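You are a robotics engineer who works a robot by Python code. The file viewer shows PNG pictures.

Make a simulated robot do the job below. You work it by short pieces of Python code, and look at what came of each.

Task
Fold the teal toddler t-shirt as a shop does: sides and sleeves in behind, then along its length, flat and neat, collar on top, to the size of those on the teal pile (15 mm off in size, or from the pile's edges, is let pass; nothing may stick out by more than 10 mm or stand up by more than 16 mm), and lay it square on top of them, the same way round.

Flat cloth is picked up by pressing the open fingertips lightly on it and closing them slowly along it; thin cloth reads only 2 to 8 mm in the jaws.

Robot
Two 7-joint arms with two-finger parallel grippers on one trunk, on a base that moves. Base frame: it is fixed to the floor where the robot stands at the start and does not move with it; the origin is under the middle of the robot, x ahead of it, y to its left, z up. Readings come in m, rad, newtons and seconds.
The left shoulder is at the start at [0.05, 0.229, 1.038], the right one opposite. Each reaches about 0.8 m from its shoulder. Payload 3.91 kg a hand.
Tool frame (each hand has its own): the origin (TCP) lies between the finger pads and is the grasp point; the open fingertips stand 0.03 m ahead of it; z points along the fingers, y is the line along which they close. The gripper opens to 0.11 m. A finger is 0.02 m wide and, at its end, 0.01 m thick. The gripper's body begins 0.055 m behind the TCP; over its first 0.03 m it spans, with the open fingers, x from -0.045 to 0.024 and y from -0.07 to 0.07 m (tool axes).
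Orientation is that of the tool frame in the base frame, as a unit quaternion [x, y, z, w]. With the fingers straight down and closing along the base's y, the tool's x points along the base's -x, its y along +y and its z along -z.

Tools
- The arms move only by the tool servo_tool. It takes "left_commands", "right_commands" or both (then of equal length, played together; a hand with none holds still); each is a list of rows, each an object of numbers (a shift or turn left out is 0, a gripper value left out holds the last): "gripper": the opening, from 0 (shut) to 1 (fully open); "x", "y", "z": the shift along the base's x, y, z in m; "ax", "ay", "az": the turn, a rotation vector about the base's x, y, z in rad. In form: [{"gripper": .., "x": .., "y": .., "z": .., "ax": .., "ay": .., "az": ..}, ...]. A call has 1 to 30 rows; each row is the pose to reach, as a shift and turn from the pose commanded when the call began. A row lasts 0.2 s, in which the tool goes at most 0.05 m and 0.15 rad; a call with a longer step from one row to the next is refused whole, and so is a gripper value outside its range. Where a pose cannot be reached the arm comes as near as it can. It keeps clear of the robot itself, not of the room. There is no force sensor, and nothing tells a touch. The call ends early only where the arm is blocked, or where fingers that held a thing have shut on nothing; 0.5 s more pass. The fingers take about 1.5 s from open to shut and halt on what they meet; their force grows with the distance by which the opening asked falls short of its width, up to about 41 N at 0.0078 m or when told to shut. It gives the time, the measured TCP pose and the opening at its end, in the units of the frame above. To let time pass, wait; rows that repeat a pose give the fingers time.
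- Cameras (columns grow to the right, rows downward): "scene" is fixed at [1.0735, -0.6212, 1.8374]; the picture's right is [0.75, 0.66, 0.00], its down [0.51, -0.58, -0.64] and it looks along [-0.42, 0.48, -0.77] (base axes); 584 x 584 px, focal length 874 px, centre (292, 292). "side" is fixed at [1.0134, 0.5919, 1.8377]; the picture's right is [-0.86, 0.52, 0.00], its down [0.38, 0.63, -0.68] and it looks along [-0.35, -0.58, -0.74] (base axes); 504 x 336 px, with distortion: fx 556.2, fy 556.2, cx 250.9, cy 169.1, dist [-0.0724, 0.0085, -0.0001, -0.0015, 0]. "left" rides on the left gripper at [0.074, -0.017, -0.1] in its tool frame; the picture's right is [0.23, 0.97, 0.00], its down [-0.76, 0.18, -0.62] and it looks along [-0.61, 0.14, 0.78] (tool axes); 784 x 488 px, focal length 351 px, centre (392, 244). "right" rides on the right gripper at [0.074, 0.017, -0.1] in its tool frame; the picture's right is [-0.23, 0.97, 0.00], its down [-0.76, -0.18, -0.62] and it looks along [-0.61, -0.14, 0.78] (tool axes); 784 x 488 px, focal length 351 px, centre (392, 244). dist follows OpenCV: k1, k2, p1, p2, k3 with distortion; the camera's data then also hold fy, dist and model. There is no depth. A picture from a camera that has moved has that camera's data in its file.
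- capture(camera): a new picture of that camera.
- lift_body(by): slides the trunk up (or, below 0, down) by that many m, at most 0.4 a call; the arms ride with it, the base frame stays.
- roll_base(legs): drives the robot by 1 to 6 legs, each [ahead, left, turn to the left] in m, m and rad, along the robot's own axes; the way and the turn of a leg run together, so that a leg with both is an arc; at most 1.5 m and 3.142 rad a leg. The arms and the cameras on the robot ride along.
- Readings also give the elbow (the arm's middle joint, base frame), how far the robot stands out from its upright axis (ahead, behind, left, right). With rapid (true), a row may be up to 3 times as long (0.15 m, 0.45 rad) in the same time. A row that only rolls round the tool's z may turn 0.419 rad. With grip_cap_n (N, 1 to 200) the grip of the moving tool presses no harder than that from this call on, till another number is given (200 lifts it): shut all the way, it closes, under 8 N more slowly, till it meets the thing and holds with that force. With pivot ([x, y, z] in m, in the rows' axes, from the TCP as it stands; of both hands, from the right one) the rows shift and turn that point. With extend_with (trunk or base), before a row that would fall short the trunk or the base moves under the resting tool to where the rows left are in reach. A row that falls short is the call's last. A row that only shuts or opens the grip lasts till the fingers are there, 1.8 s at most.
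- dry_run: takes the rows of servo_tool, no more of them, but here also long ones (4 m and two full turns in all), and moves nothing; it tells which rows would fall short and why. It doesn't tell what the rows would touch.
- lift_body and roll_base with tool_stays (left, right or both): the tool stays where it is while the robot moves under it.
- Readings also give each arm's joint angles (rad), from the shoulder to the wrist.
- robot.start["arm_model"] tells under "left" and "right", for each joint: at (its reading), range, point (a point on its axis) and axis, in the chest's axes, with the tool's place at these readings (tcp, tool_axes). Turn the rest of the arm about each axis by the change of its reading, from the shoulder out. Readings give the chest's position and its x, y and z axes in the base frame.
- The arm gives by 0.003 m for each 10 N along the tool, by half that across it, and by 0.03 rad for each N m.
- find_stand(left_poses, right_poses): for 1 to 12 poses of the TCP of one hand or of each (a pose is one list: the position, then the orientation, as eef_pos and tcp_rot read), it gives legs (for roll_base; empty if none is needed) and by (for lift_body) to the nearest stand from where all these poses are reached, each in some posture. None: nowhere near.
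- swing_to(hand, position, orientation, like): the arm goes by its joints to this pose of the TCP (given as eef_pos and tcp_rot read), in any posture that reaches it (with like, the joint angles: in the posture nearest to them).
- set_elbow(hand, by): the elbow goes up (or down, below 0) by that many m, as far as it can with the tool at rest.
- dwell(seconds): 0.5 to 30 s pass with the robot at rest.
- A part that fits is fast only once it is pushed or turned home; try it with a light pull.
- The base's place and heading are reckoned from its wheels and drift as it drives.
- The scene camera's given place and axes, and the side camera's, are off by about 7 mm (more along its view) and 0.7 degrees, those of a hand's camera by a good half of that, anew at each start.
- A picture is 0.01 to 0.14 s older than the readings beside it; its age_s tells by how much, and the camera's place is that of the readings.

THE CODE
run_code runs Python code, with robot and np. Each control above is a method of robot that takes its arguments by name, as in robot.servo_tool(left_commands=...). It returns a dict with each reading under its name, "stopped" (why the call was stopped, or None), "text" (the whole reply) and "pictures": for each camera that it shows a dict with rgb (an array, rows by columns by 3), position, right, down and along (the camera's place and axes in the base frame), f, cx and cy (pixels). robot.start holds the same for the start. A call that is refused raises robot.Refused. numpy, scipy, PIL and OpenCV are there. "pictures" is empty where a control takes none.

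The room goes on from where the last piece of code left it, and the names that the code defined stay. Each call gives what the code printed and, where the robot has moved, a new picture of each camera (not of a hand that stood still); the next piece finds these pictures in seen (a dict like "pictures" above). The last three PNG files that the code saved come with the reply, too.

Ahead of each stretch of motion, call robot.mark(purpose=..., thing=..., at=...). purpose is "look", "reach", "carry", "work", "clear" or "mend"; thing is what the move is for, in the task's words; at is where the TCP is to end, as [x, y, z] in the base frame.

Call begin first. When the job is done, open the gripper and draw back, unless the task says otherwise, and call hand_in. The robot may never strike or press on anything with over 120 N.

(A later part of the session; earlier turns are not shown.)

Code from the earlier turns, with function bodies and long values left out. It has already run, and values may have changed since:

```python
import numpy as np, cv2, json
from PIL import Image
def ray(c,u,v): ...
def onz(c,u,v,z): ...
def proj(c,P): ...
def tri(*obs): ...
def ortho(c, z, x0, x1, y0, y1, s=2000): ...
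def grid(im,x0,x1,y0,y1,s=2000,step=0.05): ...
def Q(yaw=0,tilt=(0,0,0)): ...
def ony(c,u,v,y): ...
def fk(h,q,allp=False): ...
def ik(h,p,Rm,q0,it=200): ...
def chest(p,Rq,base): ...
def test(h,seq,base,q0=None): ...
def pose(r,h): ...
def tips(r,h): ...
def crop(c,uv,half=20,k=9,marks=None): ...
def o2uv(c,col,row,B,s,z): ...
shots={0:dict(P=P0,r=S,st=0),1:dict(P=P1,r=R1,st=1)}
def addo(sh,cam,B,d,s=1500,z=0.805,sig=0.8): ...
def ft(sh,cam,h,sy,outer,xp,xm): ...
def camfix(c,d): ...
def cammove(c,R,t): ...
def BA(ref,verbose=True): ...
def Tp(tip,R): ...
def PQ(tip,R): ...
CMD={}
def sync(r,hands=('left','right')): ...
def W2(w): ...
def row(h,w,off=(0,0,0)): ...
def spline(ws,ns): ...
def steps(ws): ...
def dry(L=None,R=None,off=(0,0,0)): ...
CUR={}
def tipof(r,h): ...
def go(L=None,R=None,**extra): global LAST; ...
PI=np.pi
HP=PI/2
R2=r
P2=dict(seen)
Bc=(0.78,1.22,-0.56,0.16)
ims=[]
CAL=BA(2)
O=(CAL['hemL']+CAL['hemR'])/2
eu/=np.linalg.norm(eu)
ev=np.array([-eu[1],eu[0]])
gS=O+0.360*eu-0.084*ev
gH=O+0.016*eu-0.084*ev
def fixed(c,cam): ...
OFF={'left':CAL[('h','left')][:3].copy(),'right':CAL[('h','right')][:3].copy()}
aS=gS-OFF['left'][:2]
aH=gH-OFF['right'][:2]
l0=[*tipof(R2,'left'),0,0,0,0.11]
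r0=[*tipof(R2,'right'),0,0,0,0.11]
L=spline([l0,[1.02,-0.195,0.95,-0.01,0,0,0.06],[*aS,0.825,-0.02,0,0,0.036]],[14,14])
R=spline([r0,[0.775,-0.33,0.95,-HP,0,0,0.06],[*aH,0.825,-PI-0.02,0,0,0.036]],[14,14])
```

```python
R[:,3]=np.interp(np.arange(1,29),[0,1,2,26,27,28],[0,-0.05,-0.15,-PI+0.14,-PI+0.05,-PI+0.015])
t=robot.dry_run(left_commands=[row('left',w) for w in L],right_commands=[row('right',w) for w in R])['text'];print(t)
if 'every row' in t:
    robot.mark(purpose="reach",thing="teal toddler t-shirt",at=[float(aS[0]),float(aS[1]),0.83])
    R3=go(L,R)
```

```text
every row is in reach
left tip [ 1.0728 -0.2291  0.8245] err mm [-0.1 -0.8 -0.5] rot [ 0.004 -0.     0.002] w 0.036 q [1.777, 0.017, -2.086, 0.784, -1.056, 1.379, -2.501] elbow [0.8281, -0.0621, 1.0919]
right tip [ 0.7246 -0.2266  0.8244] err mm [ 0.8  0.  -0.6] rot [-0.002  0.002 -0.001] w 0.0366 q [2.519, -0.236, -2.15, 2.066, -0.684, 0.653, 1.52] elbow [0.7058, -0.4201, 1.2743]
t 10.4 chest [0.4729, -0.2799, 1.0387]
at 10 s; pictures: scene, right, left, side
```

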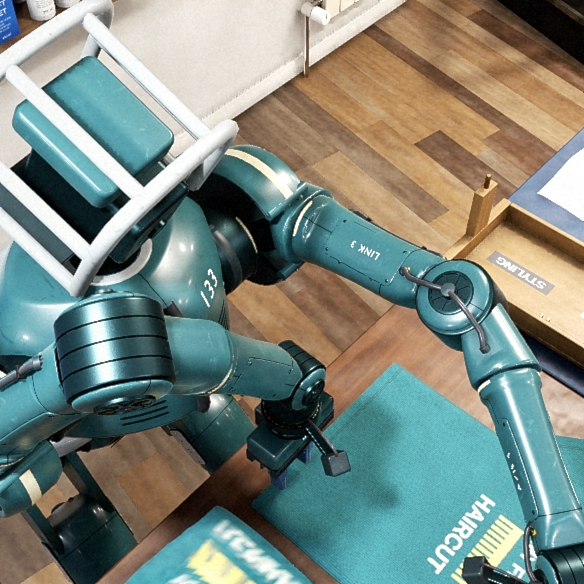

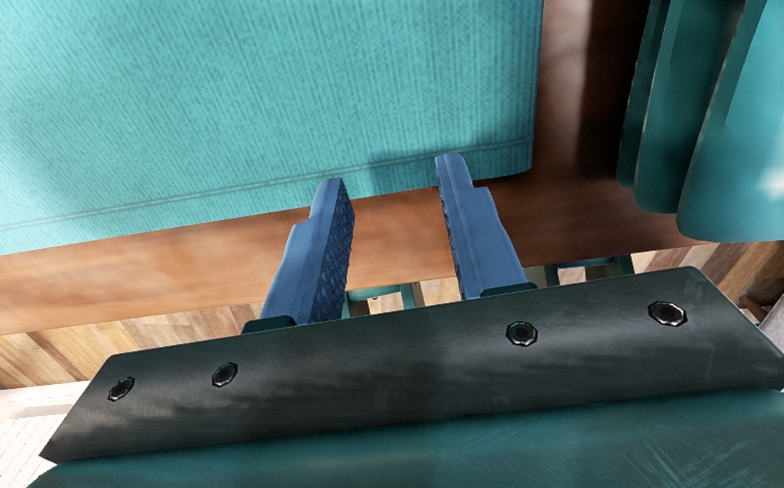

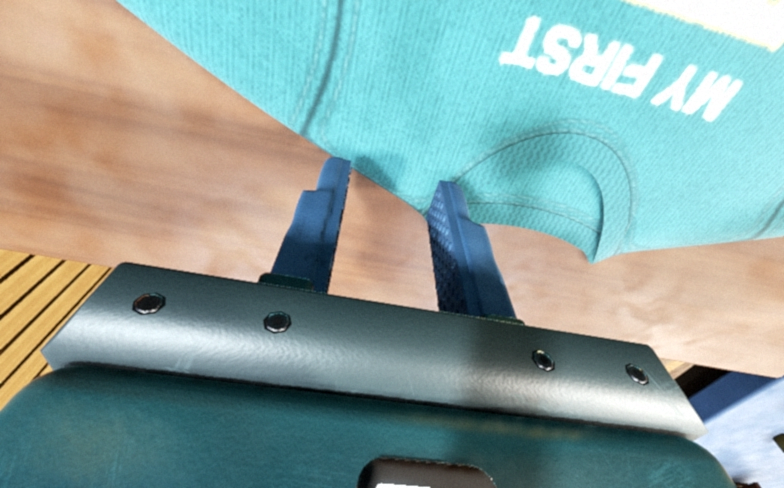

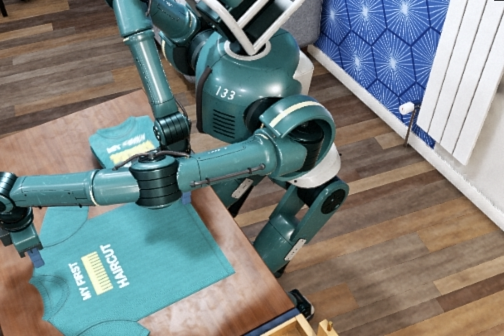

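```python
P3=dict(seen)
def foot(im,B,s,pts,col=(255,0,0)):
    for q in(pts[:4],pts[4:]):
        cv2.polylines(im,[np.array([[(B[3]-p[1])*s,(B[1]-p[0])*s] for p in q]).astype(np.int32)],True,col,1)
    return im
def top(cam,B,z=0.80,s=4000,P=None,r=None,step=0.02):
    P=P or seen; r=r or LAST
    im=grid(ortho(fixed(P[cam],cam),z,*B,s=s),*B,s=s,step=step)
    for h in(['left','right'] if cam in('scene','side') else [cam]): foot(im,B,s,tips(r,h))
    return im
def save(n,im): Image.fromarray(im).save(n)
Bl=(0.97,1.15,-0.36,-0.05);Br=(0.66,0.84,-0.38,-0.07)
save('o1.png',top('left',Bl));save('o2.png',top('right',Br))
```

```text
at 10 s; pictures: o1.png, o2.png
```

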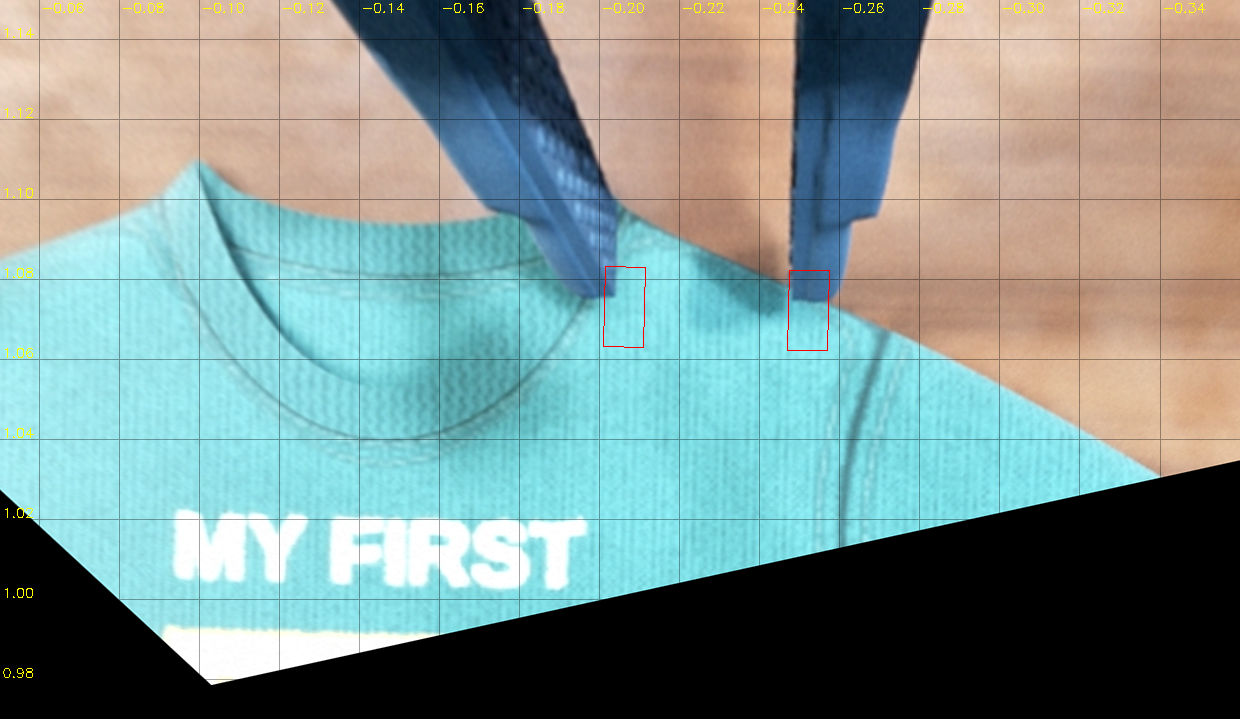

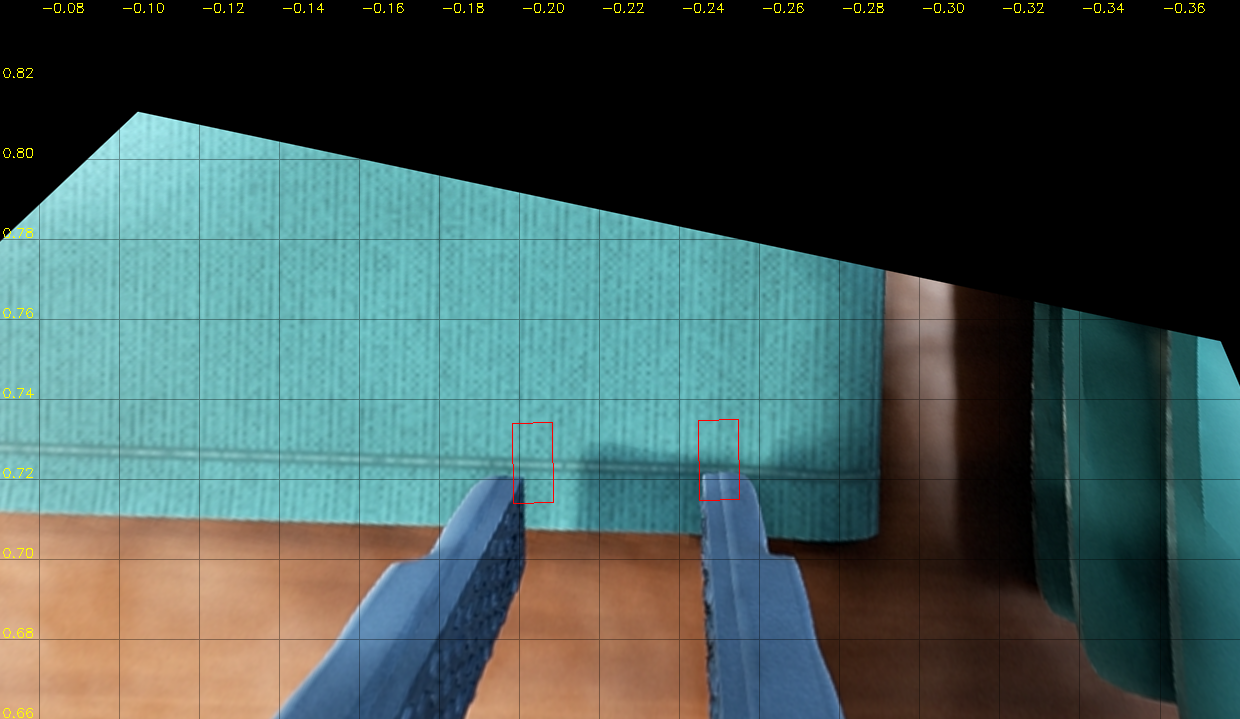

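```python
def to(w,**k):
    w=np.array(w,float).copy()
    for a,v in k.items(): w['x y z yaw rx ry g'.split().index(a)]=v
    return w
def line(a,b,n,ease=True):
    t=np.arange(1,n+1)/n
    if ease: t=0.5*t+0.5*(3*t**2-2*t**3)
    return np.array(a)+t[:,None]*(np.array(b)-np.array(a))
L=line(CUR['left'],to(CUR['left'],x=1.068,y=-0.2305,z=0.798),5)
R=line(CUR['right'],to(CUR['right'],x=0.722,y=-0.2245,z=0.798),5)
robot.mark(purpose="reach",thing="teal toddler t-shirt",at=[1.068,-0.2305,0.828])
r=go(L,R)
```

```text
left tip [ 1.0682 -0.2312  0.7979] err mm [ 0.2 -0.8 -0.1] rot [ 0.004 -0.     0.002] w 0.036 q [1.742, 0.023, -2.101, 0.819, -1.077, 1.325, -2.475] elbow [0.83, -0.0599, 1.082]
right tip [ 0.7228 -0.2253  0.803 ] err mm [ 0.8 -0.7  5. ] rot [-0.002 -0.    -0.001] w 0.0364 q [2.421, -0.248, -2.15, 2.061, -0.845, 0.648, 1.655] elbow [0.7271, -0.416, 1.254]
t 11.7 chest [0.4725, -0.2804, 1.0388]
at 12 s; pictures: scene, right, left, side
```

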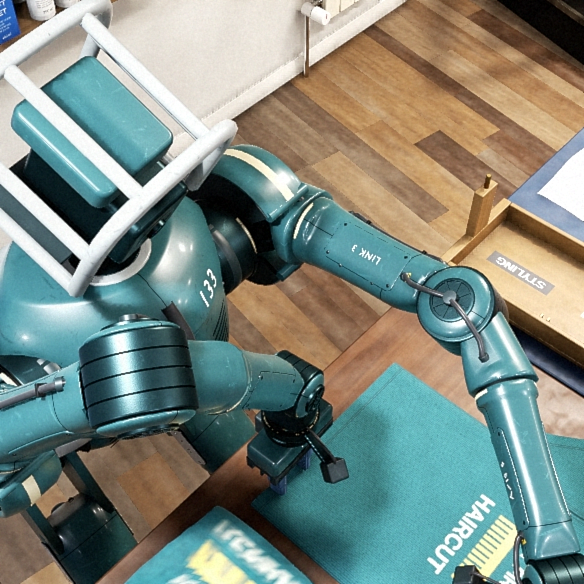

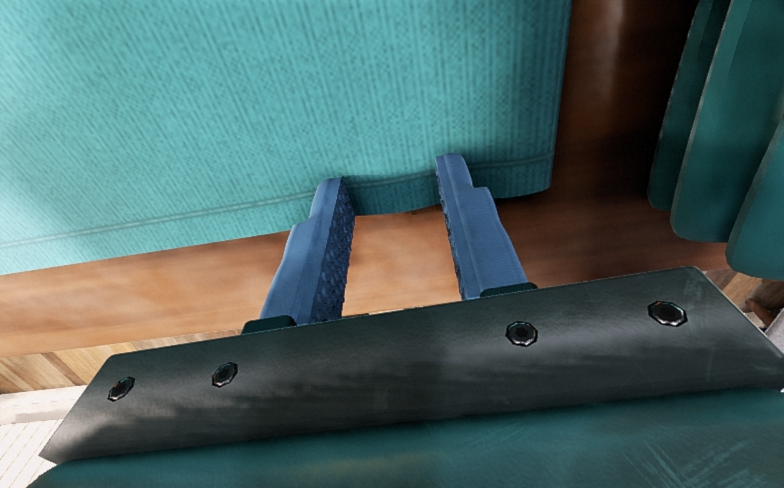

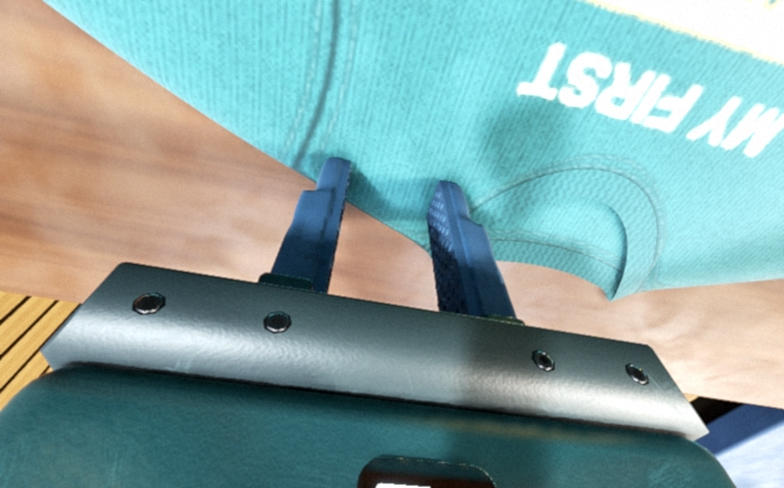

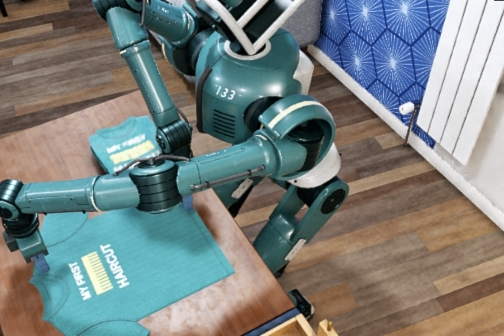

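```python
P4=dict(seen);R4=LAST
def height(c1,c2,B,zs,s=3000):
    out=[]
    for z in zs:
        a=cv2.cvtColor(ortho(c1,z,*B,s=s),cv2.COLOR_RGB2GRAY).astype(np.float32);b=cv2.cvtColor(ortho(c2,z,*B,s=s),cv2.COLOR_RGB2GRAY).astype(np.float32)
        a=cv2.GaussianBlur(a,(0,0),1.5)-cv2.GaussianBlur(a,(0,0),10);b=cv2.GaussianBlur(b,(0,0),1.5)-cv2.GaussianBlur(b,(0,0),10)
        out.append((a*b).sum()/np.sqrt((a*a).sum()*(b*b).sum()))
    i=int(np.argmax(out));return zs[i],out[i]
zs=np.arange(0.785,0.82,0.0005)
print('left',height(fixed(P3['left'],'left'),fixed(P4['left'],'left'),(1.005,1.06,-0.2,-0.13),zs),height(fixed(P3['left'],'left'),fixed(P4['left'],'left'),(1.03,1.09,-0.16,-0.09),zs))
print('right',height(fixed(P3['right'],'right'),fixed(P4['right'],'right'),(0.715,0.77,-0.18,-0.1),zs))
save('o1.png',top('left',Bl));save('o2.png',top('right',Br,z=0.806))
```

```text
left (np.float64(0.7929999999999992), np.float32(0.9378083)) (np.float64(0.7929999999999992), np.float32(0.92490745))
right (np.float64(0.8004999999999983), np.float32(0.96241623))
at 12 s; pictures: o1.png, o2.png
```

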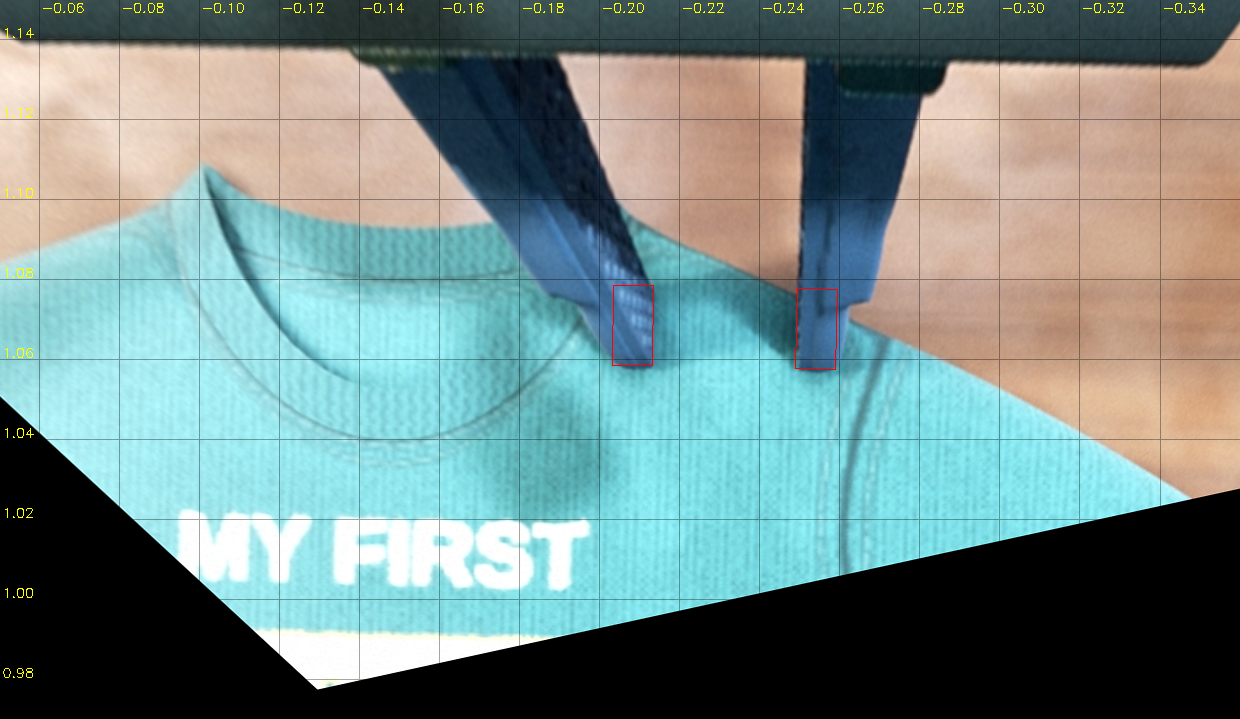

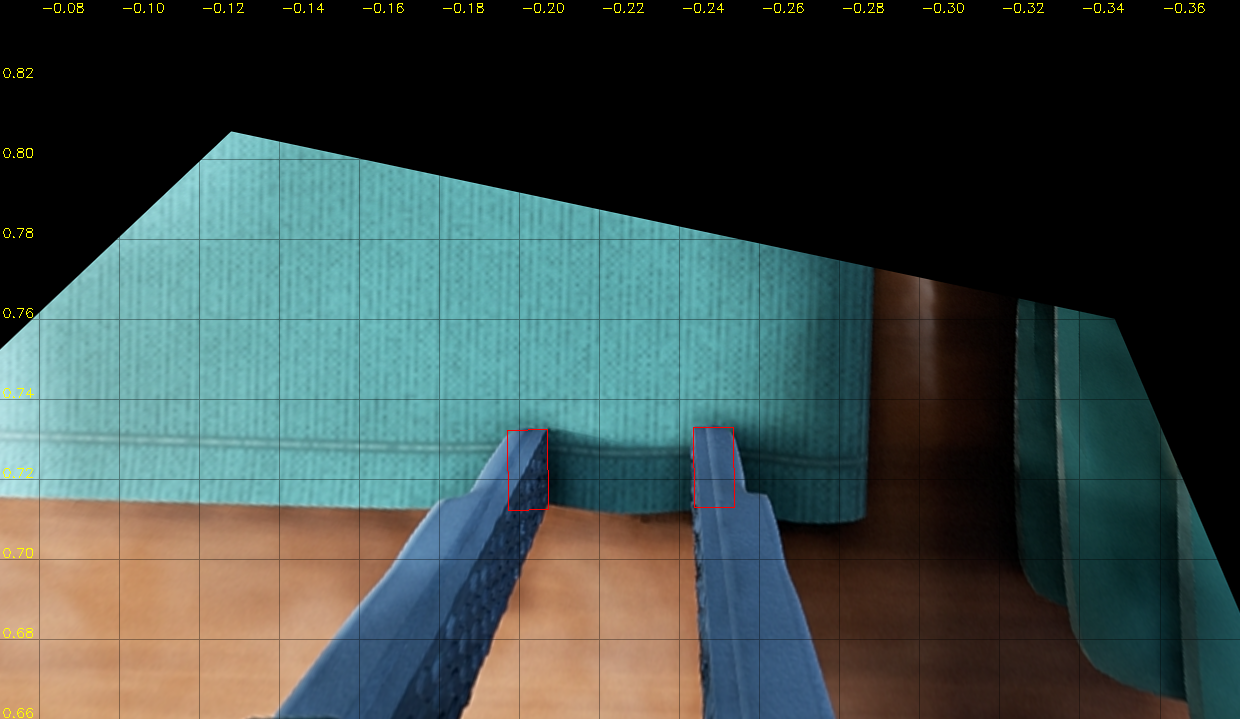

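```python
robot.mark(purpose="reach",thing="teal toddler t-shirt",at=[1.068,-0.2305,0.824])
r=go([to(CUR['left'],z=0.7935)]*2,[to(CUR['right'],z=0.801)]*2)
lag={h:(pose(r,h)[0]-CMD[h][0])[2] for h in CMD}; print(lag)
if lag['left']>0.0006:
    zl=tipof(r,'left')[2]-0.0017; zr=tipof(r,'right')[2]-0.0017
    r=go(line(to(CUR['left'],z=zl),to(CUR['left'],z=zl,g=0),10,False),line(to(CUR['right'],z=zr),to(CUR['right'],z=zr,g=0),10,False))
```

```text
left tip [ 1.0682 -0.2311  0.7971] err mm [ 0.1 -0.7  3.6] rot [ 0.004 -0.002  0.002] w 0.036 q [1.74, 0.023, -2.101, 0.819, -1.077, 1.323, -2.475] elbow [0.8301, -0.0602, 1.0809]
right tip [ 0.7226 -0.2252  0.8031] err mm [ 0.7 -0.6  2.1] rot [-0.002  0.002 -0.001] w 0.0364 q [2.403, -0.236, -2.143, 2.061, -0.873, 0.663, 1.674] elbow [0.731, -0.419, 1.2519]
t 12.2 chest [0.4722, -0.2802, 1.0387]
{'left': np.float64(0.0035999999999999366), 'right': np.float64(0.0020999999999998797)}
left tip [ 1.0682 -0.23    0.7973] err mm [0.1 0.4 1.9] rot [ 0.002 -0.002 -0.002] w 0.0039 q [1.742, 0.026, -2.1, 0.822, -1.079, 1.323, -2.48] elbow [0.8299, -0.0589, 1.081]
right tip [ 0.7225 -0.2243  0.8031] err mm [0.4 0.  1.7] rot [ 0.006 -0.002 -0.001] w 0.0036 q [2.407, -0.234, -2.143, 2.066, -0.876, 0.654, 1.679] elbow [0.731, -0.4201, 1.2523]
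t 16.4 chest [0.4724, -0.2799, 1.0386]
at 17 s; pictures: scene, right, left, side
```

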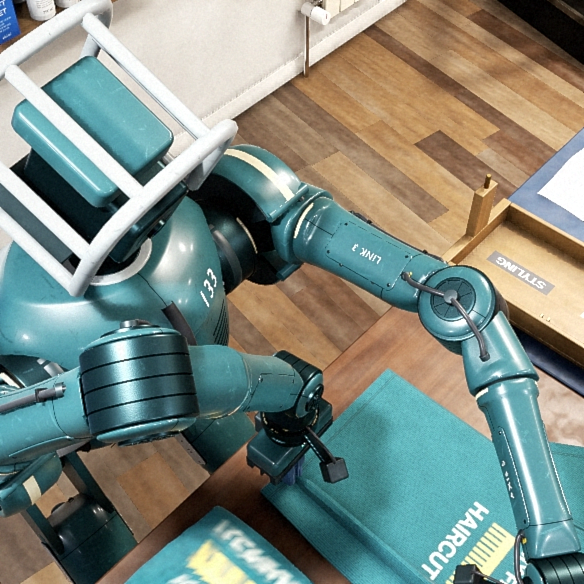

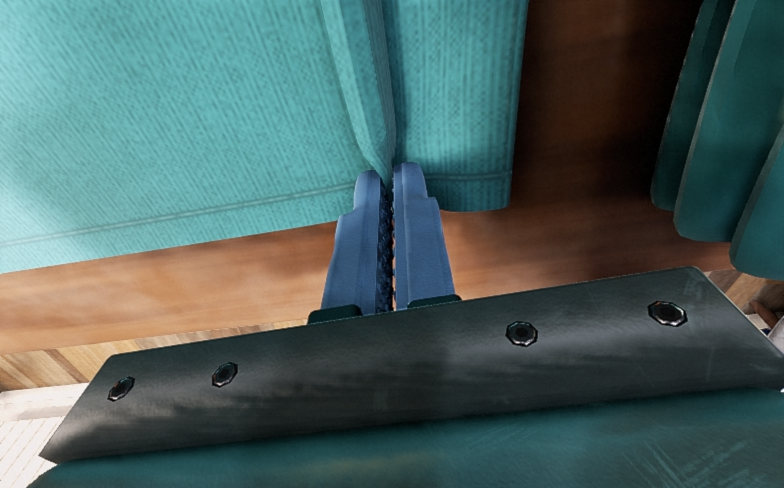

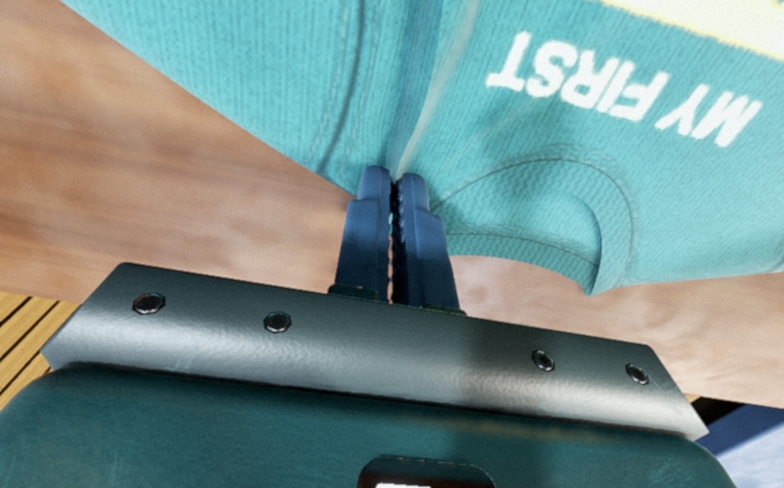

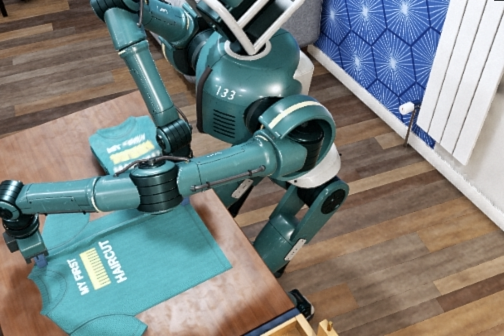

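```python
a,b=CUR['left'],CUR['right']; D=np.linalg.norm(a[:2]-b[:2]); th0=np.arctan2(a[1]-b[1],a[0]-b[0]); M0=(a[:3]+b[:3])/2
dyl,dyr,dz=a[3]-th0,b[3]-th0,(a[2]-b[2])/2; print(D,th0,M0,dyl,dyr,dz)
def pair(ms):
    L=[];R=[]
    for x,y,z,th,t,dd in ms:
        e=np.array([np.cos(th),np.sin(th)])
        L.append([x+e[0]*dd/2,y+e[1]*dd/2,z+dz,th+dyl,-t*e[0],-t*e[1],0]);R.append([x-e[0]*dd/2,y-e[1]*dd/2,z-dz,th+dyr,-t*e[0],-t*e[1],0])
    return np.array(L),np.array(R)
ms=spline([[*M0,th0,0,D],[M0[0],M0[1]+0.003,0.815,th0,0,D],[0.90,-0.19,0.94,0.05,0,D]],[2,7])
ms2=spline([ms[-1],[0.91,-0.16,1.04,0.25,0.1,D],[0.98,-0.12,1.125,0.85,0.45,D],[1.105,-0.092,1.14,HP,0.8,D]],[6,10,12])
L,R=pair(ms);L2,R2_=pair(ms2)
dry(np.vstack([L,L2])[::2],np.vstack([R,R2_])[::2])
robot.mark(purpose="work",thing="teal toddler t-shirt",at=[1.084,0.08,1.16])
r=go(L,R)
```

```text
0.34605201921098516 -0.017339302558153417 [ 0.895  -0.2275  0.7984] -0.0026606974418465837 -3.1092533510316396 -0.0029999100098390685
every row is in reach
left tip [ 1.0727 -0.1817  0.9372] err mm [-0.2 -0.3  0.2] rot [ 0.    -0.002  0.001] w 0.0039 q [1.967, 0.115, -2.053, 0.798, -0.997, 1.559, -2.517] elbow [0.812, -0.0321, 1.1492]
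right tip [ 0.7272 -0.1988  0.943 ] err mm [ 0.1 -0.2  0. ] rot [-0.     0.002 -0.002] w 0.0036 q [2.505, -0.049, -1.868, 1.883, -0.67, 1.107, 1.477] elbow [0.712, -0.4741, 1.2831]
t 18.9 chest [0.4728, -0.2799, 1.0385]
at 19 s; pictures: scene, right, left, side
```

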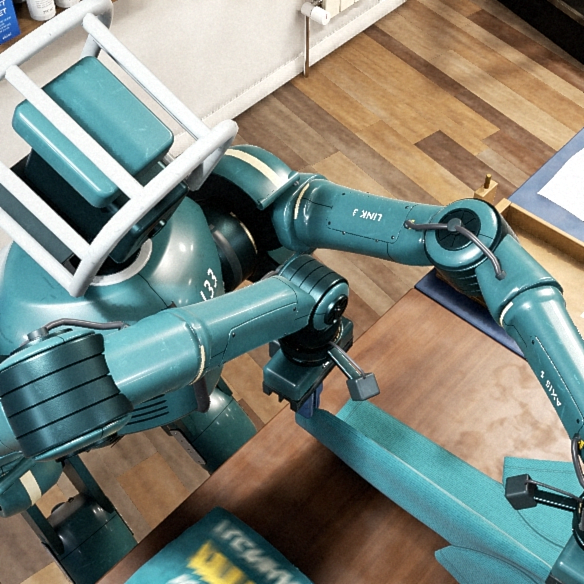

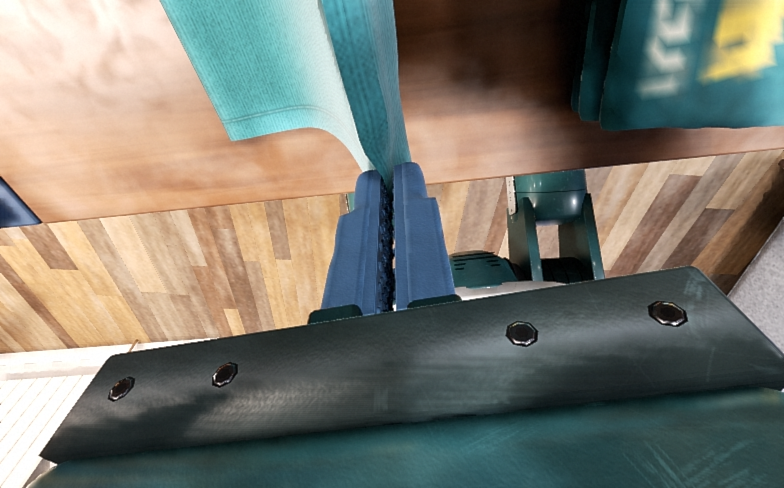

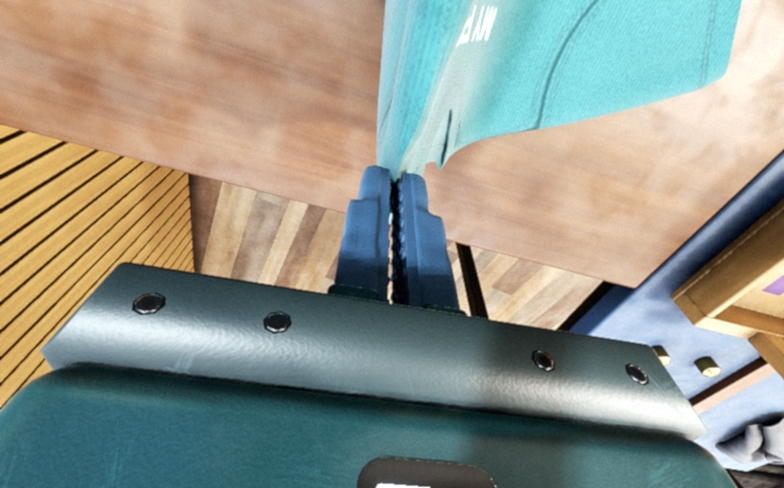

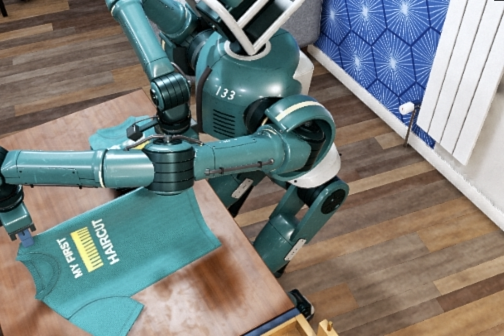

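```python
print(steps([CUR['left'],*L2]),steps([CUR['right'],*R2_]))
robot.mark(purpose="work",thing="teal toddler t-shirt",at=[1.084,0.08,1.16])
r=go(L2,R2_)
```

```text
(np.float64(0.021922357063842362), 0.07685205859741023) (np.float64(0.02194477524776203), 0.07685205859741001)
left tip [1.1054 0.081  1.1368] err mm [ 0.3 -0.  -0.3] rot [ 0.003 -0.005 -0.002] w 0.0036 q [2.454, 0.826, -2.164, 1.299, -1.353, 1.075, -1.178] elbow [0.6721, 0.1659, 1.204]
right tip [ 1.106  -0.2652  1.1429] err mm [ 1.  -0.1 -0. ] rot [-0.002  0.002 -0.004] w 0.0032 q [2.258, 0.019, -1.845, 1.007, -1.522, 1.285, -0.602] elbow [0.7671, -0.495, 1.2318]
t 25.4 chest [0.4727, -0.2799, 1.039]
at 25 s; pictures: scene, right, left, side
```

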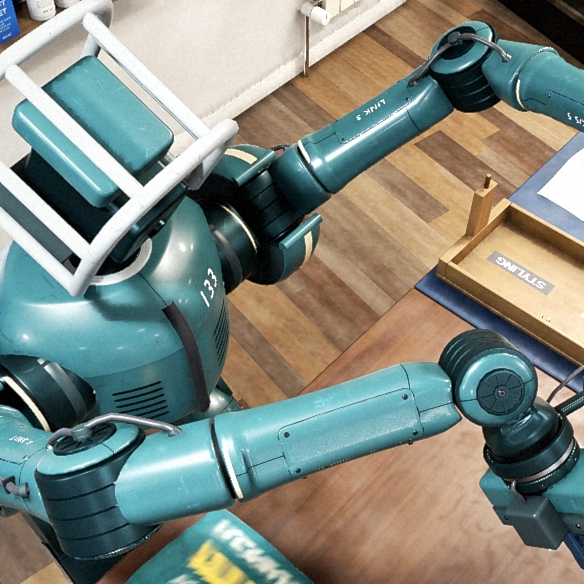

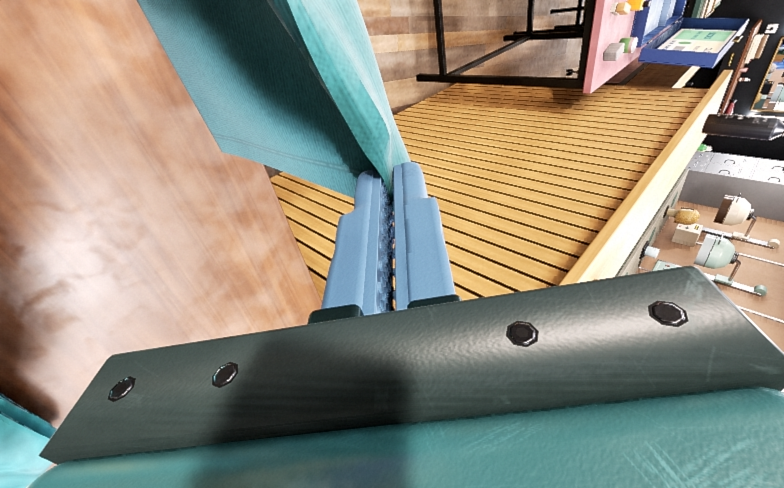

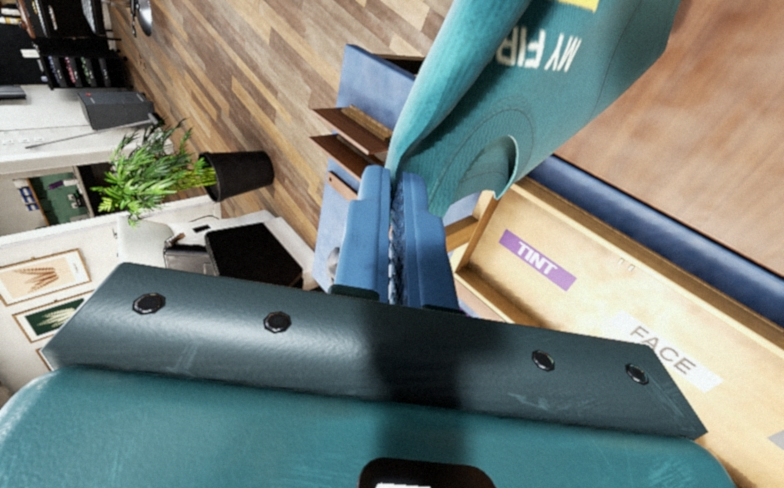

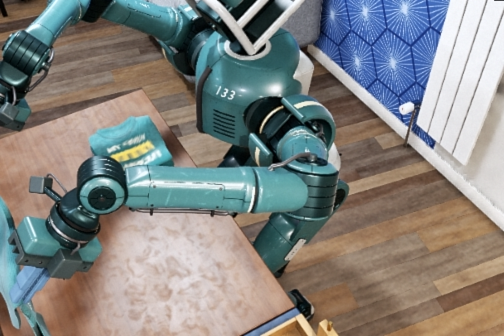

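```python
ms3=spline([ms2[-1],[1.10,-0.092,1.108,HP,0.8,D],[1.03,-0.092,1.05,HP,0.78,D],[0.94,-0.092,0.965,HP,0.7,D],[0.85,-0.092,0.865,HP,0.55,D],[0.812,-0.092,0.822,HP,0.47,D],[0.795,-0.092,0.811,HP,0.45,D]],[3,5,6,6,4,3])
L,R=pair(ms3)
t=robot.dry_run(left_commands=[row('left',w) for w in L],right_commands=[row('right',w) for w in R])['text'];print(t)
if 'every row' in t:
    robot.mark(purpose="work",thing="teal toddler t-shirt",at=[0.782,0.081,0.835])
    r=go(L,R)
```

```text
left hand would fall short: row 27 (row 27: joint 4 at its end (1 is at the shoulder); short by 0.006 m and 0.0 rad; the last pose is in reach with the trunk moved by 0.05 m; with extend_with the robot looks for a place from which the rows are in reach)
at 28 s; pictures: scene, side
```

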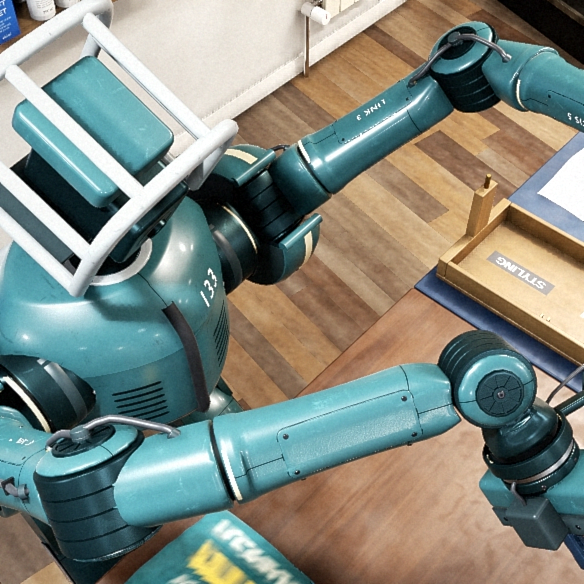

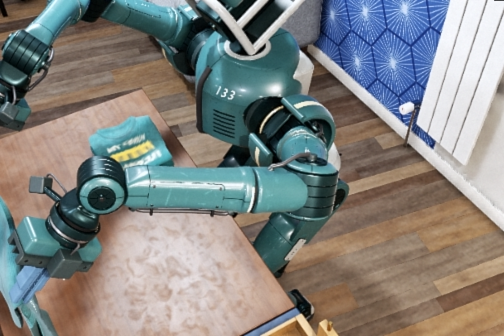

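```python
ms3=spline([ms2[-1],[1.103,-0.092,1.108,HP,0.8,D],[1.035,-0.092,1.05,HP,0.78,D],[0.945,-0.092,0.965,HP,0.68,D],[0.855,-0.092,0.865,HP,0.5,D],[0.817,-0.092,0.822,HP,0.41,D],[0.800,-0.092,0.810,HP,0.38,D]],[3,5,6,6,4,3])
L,R=pair(ms3)
t=robot.dry_run(left_commands=[row('left',w) for w in L],right_commands=[row('right',w) for w in R])['text'];print(t)
if 'every row' in t:
    robot.mark(purpose="work",thing="teal toddler t-shirt",at=[0.789,0.081,0.835])
    r=go(L,R)
```

```text
every row is in reach
left tip [0.8005 0.081  0.807 ] err mm [ 0.4 -0.  -0.1] rot [ 0.    -0.004 -0.003] w 0.0036 q [2.073, 1.831, -2.136, 2.475, -1.951, 1.319, -0.876] elbow [0.471, 0.253, 0.9989]
right tip [ 0.8007 -0.2653  0.8133] err mm [ 0.7 -0.2  0.3] rot [-0.003  0.002  0.   ] w 0.0032 q [2.08, 0.042, -2.0, 2.196, -1.714, 1.154, 0.553] elbow [0.7981, -0.503, 1.1832]
t 33.3 chest [0.4728, -0.28, 1.0388]
at 33 s; pictures: scene, right, left, side
```

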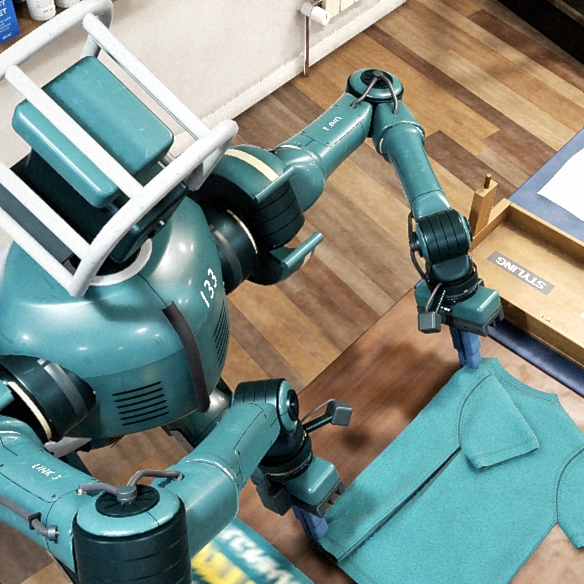

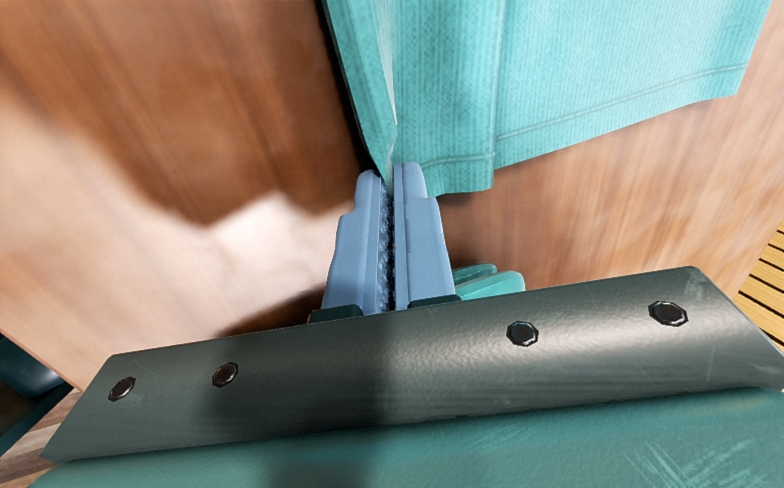

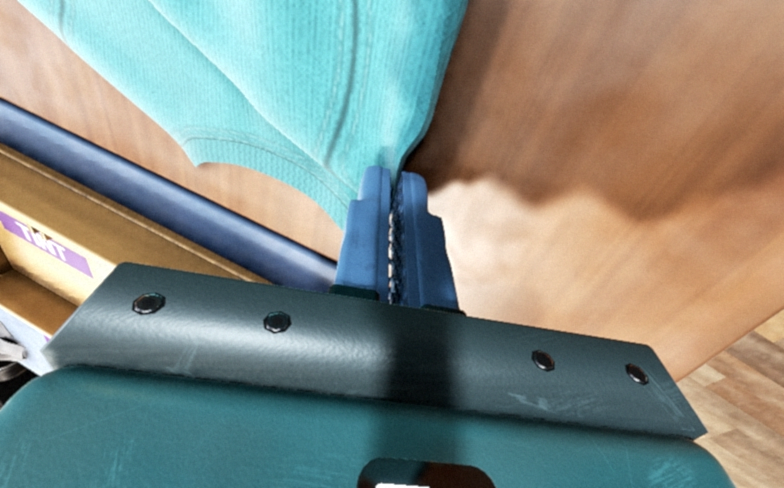

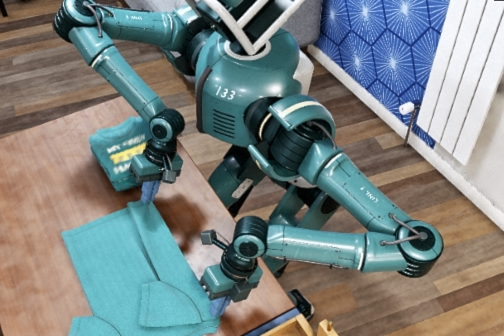

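```python
Bw=(0.74,1.16,-0.36,0.18)
P5=dict(seen);R5=LAST
save('o1.png',top('scene',Bw,s=2400,step=0.05,z=0.802));save('o2.png',top('side',Bw,s=2400,step=0.05,z=0.802))
```

```text
at 33 s; pictures: o1.png, o2.png
```

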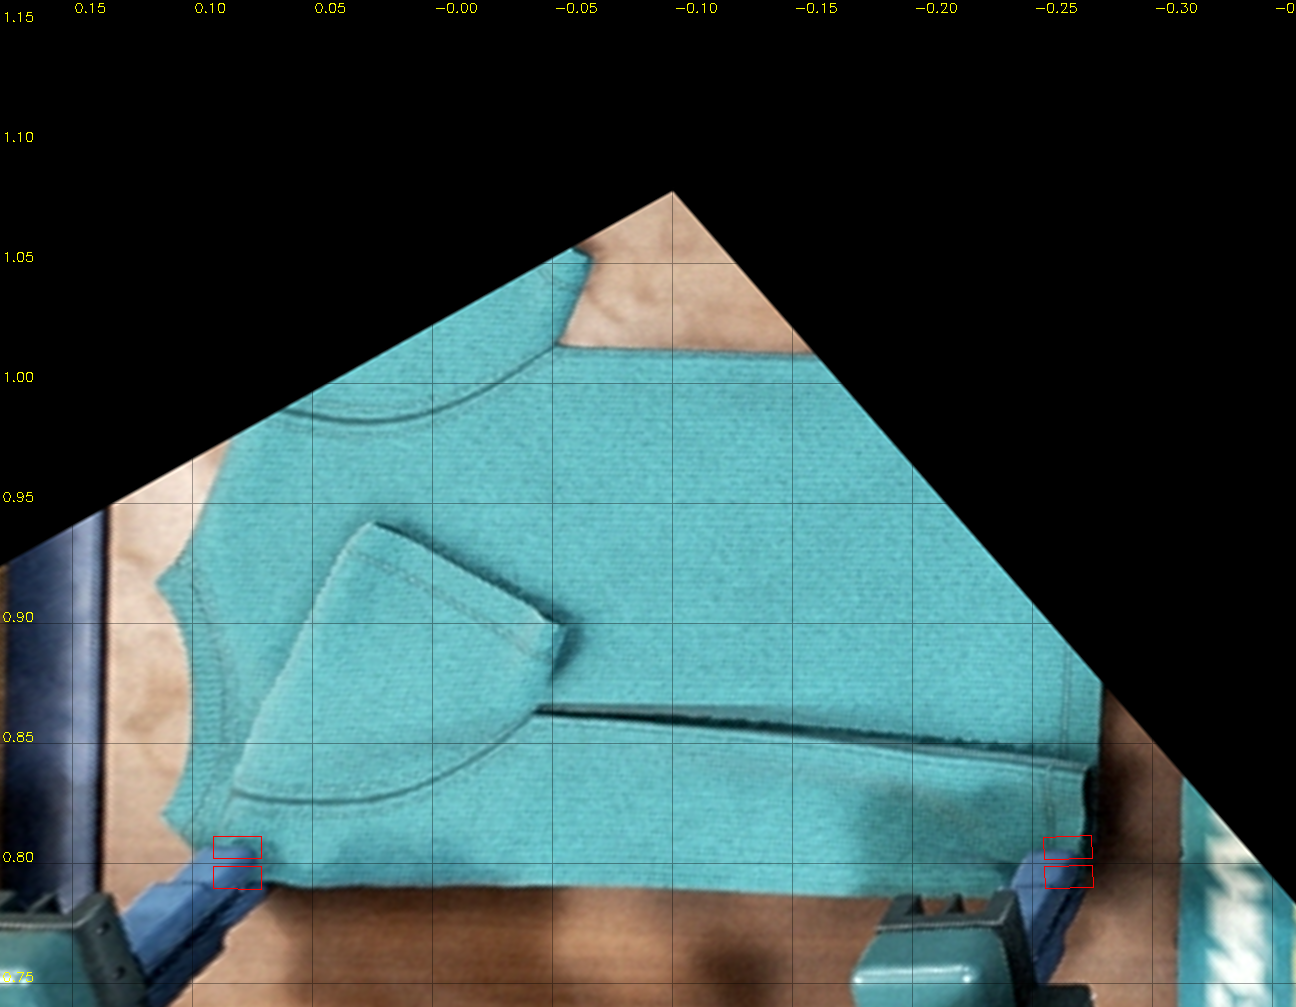

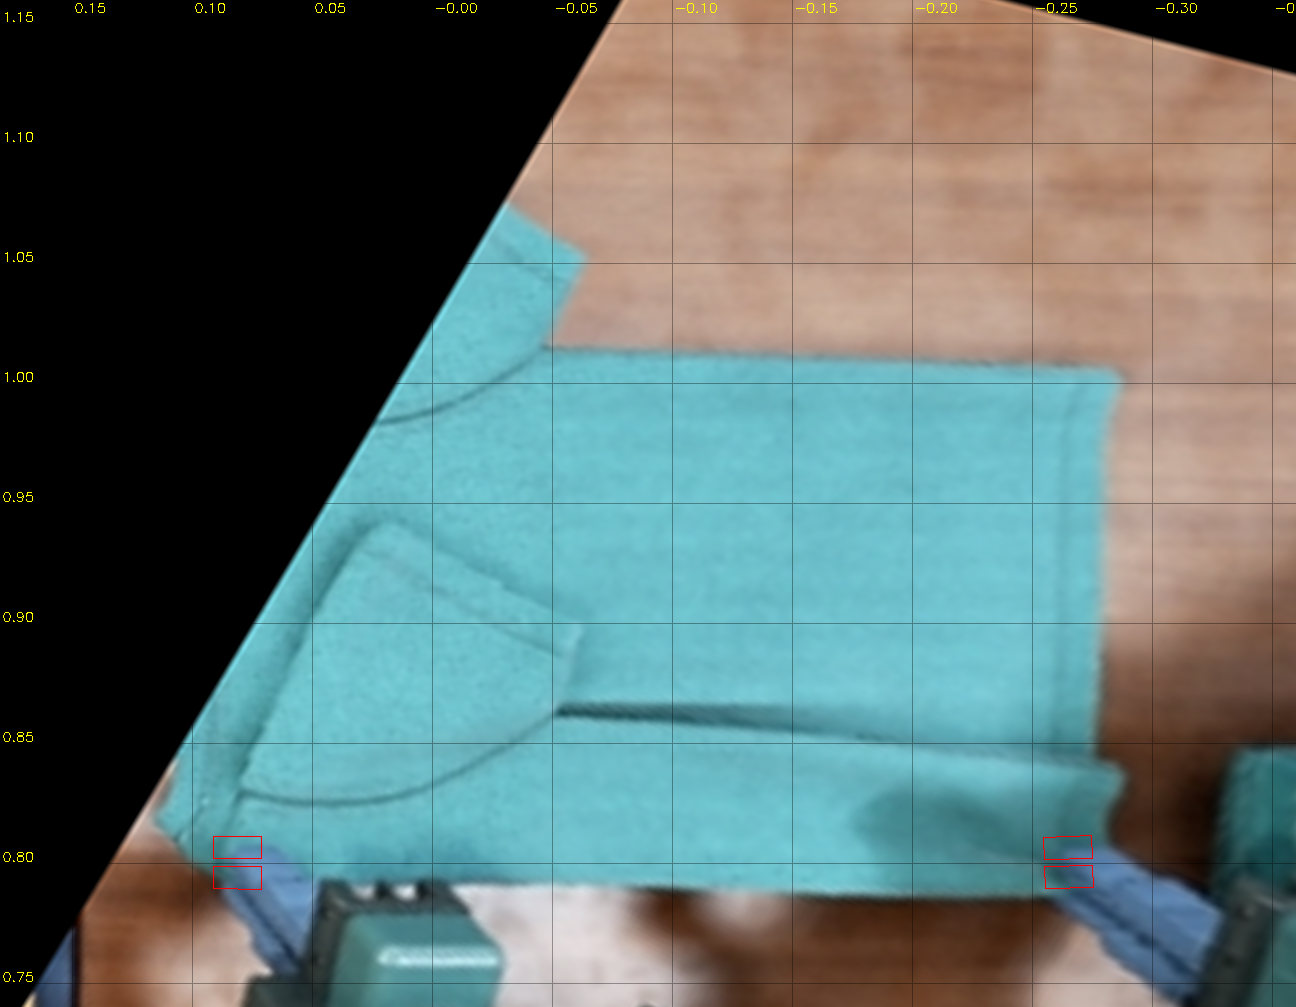

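```python
a,b=CUR['left'],CUR['right']
def rel(w): return [w,to(w,g=0.022,z=w[2]+0.001),to(w,g=0.028,x=w[0]-0.009,z=w[2]+0.03,ry=-0.25),to(w,g=0.028,x=w[0]+0.03,z=w[2]+0.065,ry=-0.15)]
Lw=rel(a)+[[1.05,0.015,0.858,1.05,0,0,0.028],[1.081,0.006,0.828,0.977,0,0,0.028]]
Rw=rel(b)+[[0.965,-0.268,0.862,-HP-0.03,0,0,0.028],[0.989,-0.268,0.832,-HP-0.04,0,0,0.028]]
L=spline(Lw,[4,3,3,7,4]);R=spline(Rw,[4,3,3,7,4])
print(steps([a,*L]),steps([b,*R]))
t=robot.dry_run(left_commands=[row('left',w) for w in L],right_commands=[row('right',w) for w in R])['text'];print(t)
if 'every row' in t:
    robot.mark(purpose="clear",thing="teal toddler t-shirt",at=[0.785,0.081,0.866])
    r=go(L[:7],R[:7])
    robot.mark(purpose="reach",thing="teal toddler t-shirt",at=[1.081,0.006,0.83])
    r=go(L[7:],R[7:])
```

```text
(np.float64(0.042583208194848045), 0.10653248741488028) (np.float64(0.0238230590455906), 0.05421900161030586)
every row is in reach
left tip [0.7911 0.0806 0.8371] err mm [ 0.  -0.4  0. ] rot [ 0.001 -0.004  0.001] w 0.0275 q [2.117, 1.742, -2.025, 2.428, -1.728, 1.501, -0.874] elbow [0.496, 0.2579, 1.0131]
right tip [ 0.7918 -0.2655  0.8434] err mm [ 0.9 -0.4  0.4] rot [-0.001  0.003 -0.003] w 0.0282 q [2.093, 0.131, -1.902, 2.152, -1.492, 1.18, 0.36] elbow [0.795, -0.53, 1.1879]
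t 35.6 chest [0.4728, -0.2799, 1.0387]
left tip [1.0809 0.0057 0.8273] err mm [-0.  -0.2 -0.7] rot [-0.002  0.004 -0.   ] w 0.0275 q [1.747, 0.534, -1.937, 0.937, -1.281, 1.445, -1.812] elbow [0.7949, 0.0919, 1.0801]
right tip [ 0.9888 -0.2682  0.832 ] err mm [-0.1 -0.1  0. ] rot [-0.003  0.003  0.006] w 0.0282 q [1.803, 0.084, -1.901, 1.206, -1.236, 1.377, -0.483] elbow [0.827, -0.5151, 1.104]
t 38.8 chest [0.4727, -0.2799, 1.0389]
at 39 s; pictures: scene, right, left, side
```

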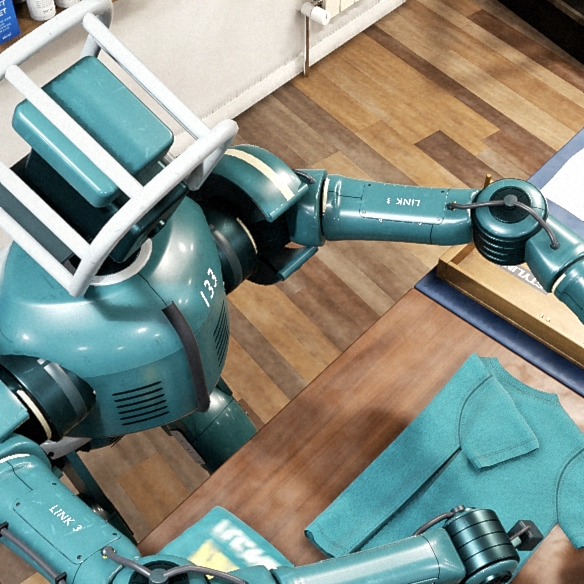

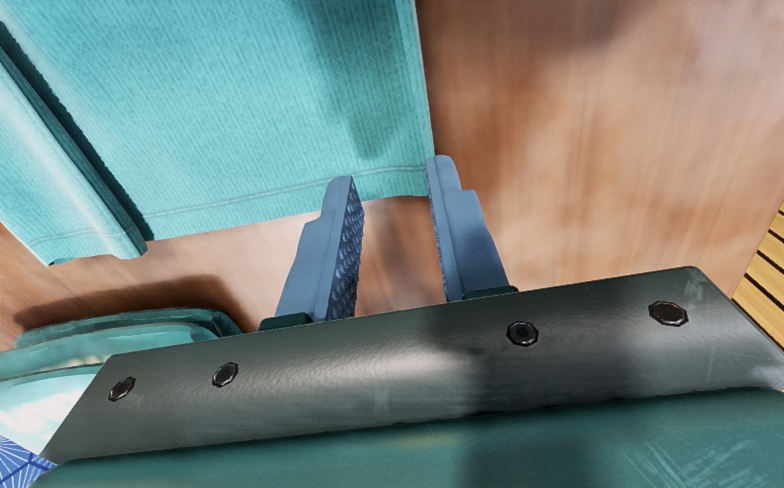

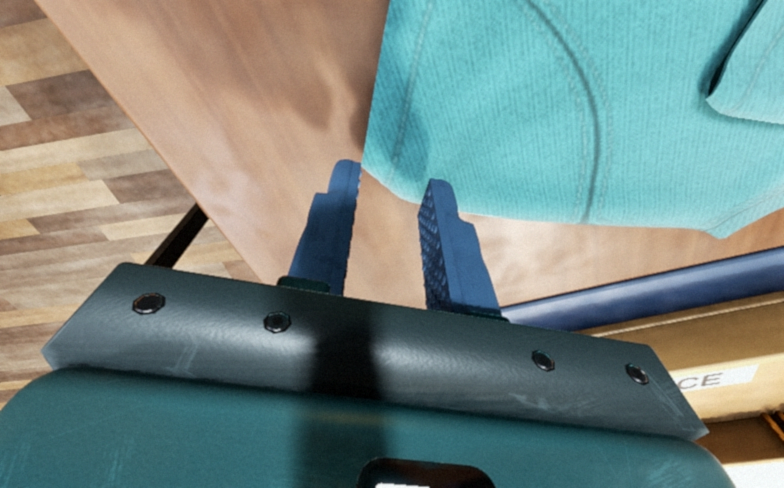

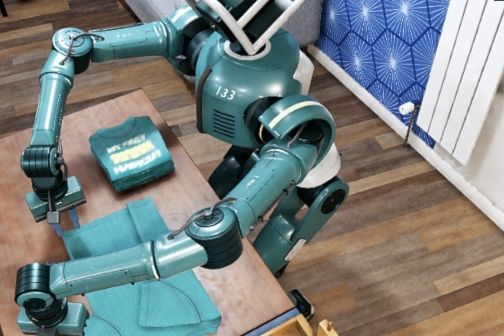

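```python
P6=dict(seen);R6=LAST
save('o1.png',top('scene',(0.74,1.06,-0.34,0.16),s=2800,step=0.02,z=0.804))
save('o2.png',top('left',(0.88,1.14,-0.08,0.16),z=0.801,s=3600))
save('o3.png',top('right',(0.76,1.05,-0.34,-0.12),z=0.806,s=3600))
```

```text
at 39 s; pictures: o1.png, o2.png, o3.png
```

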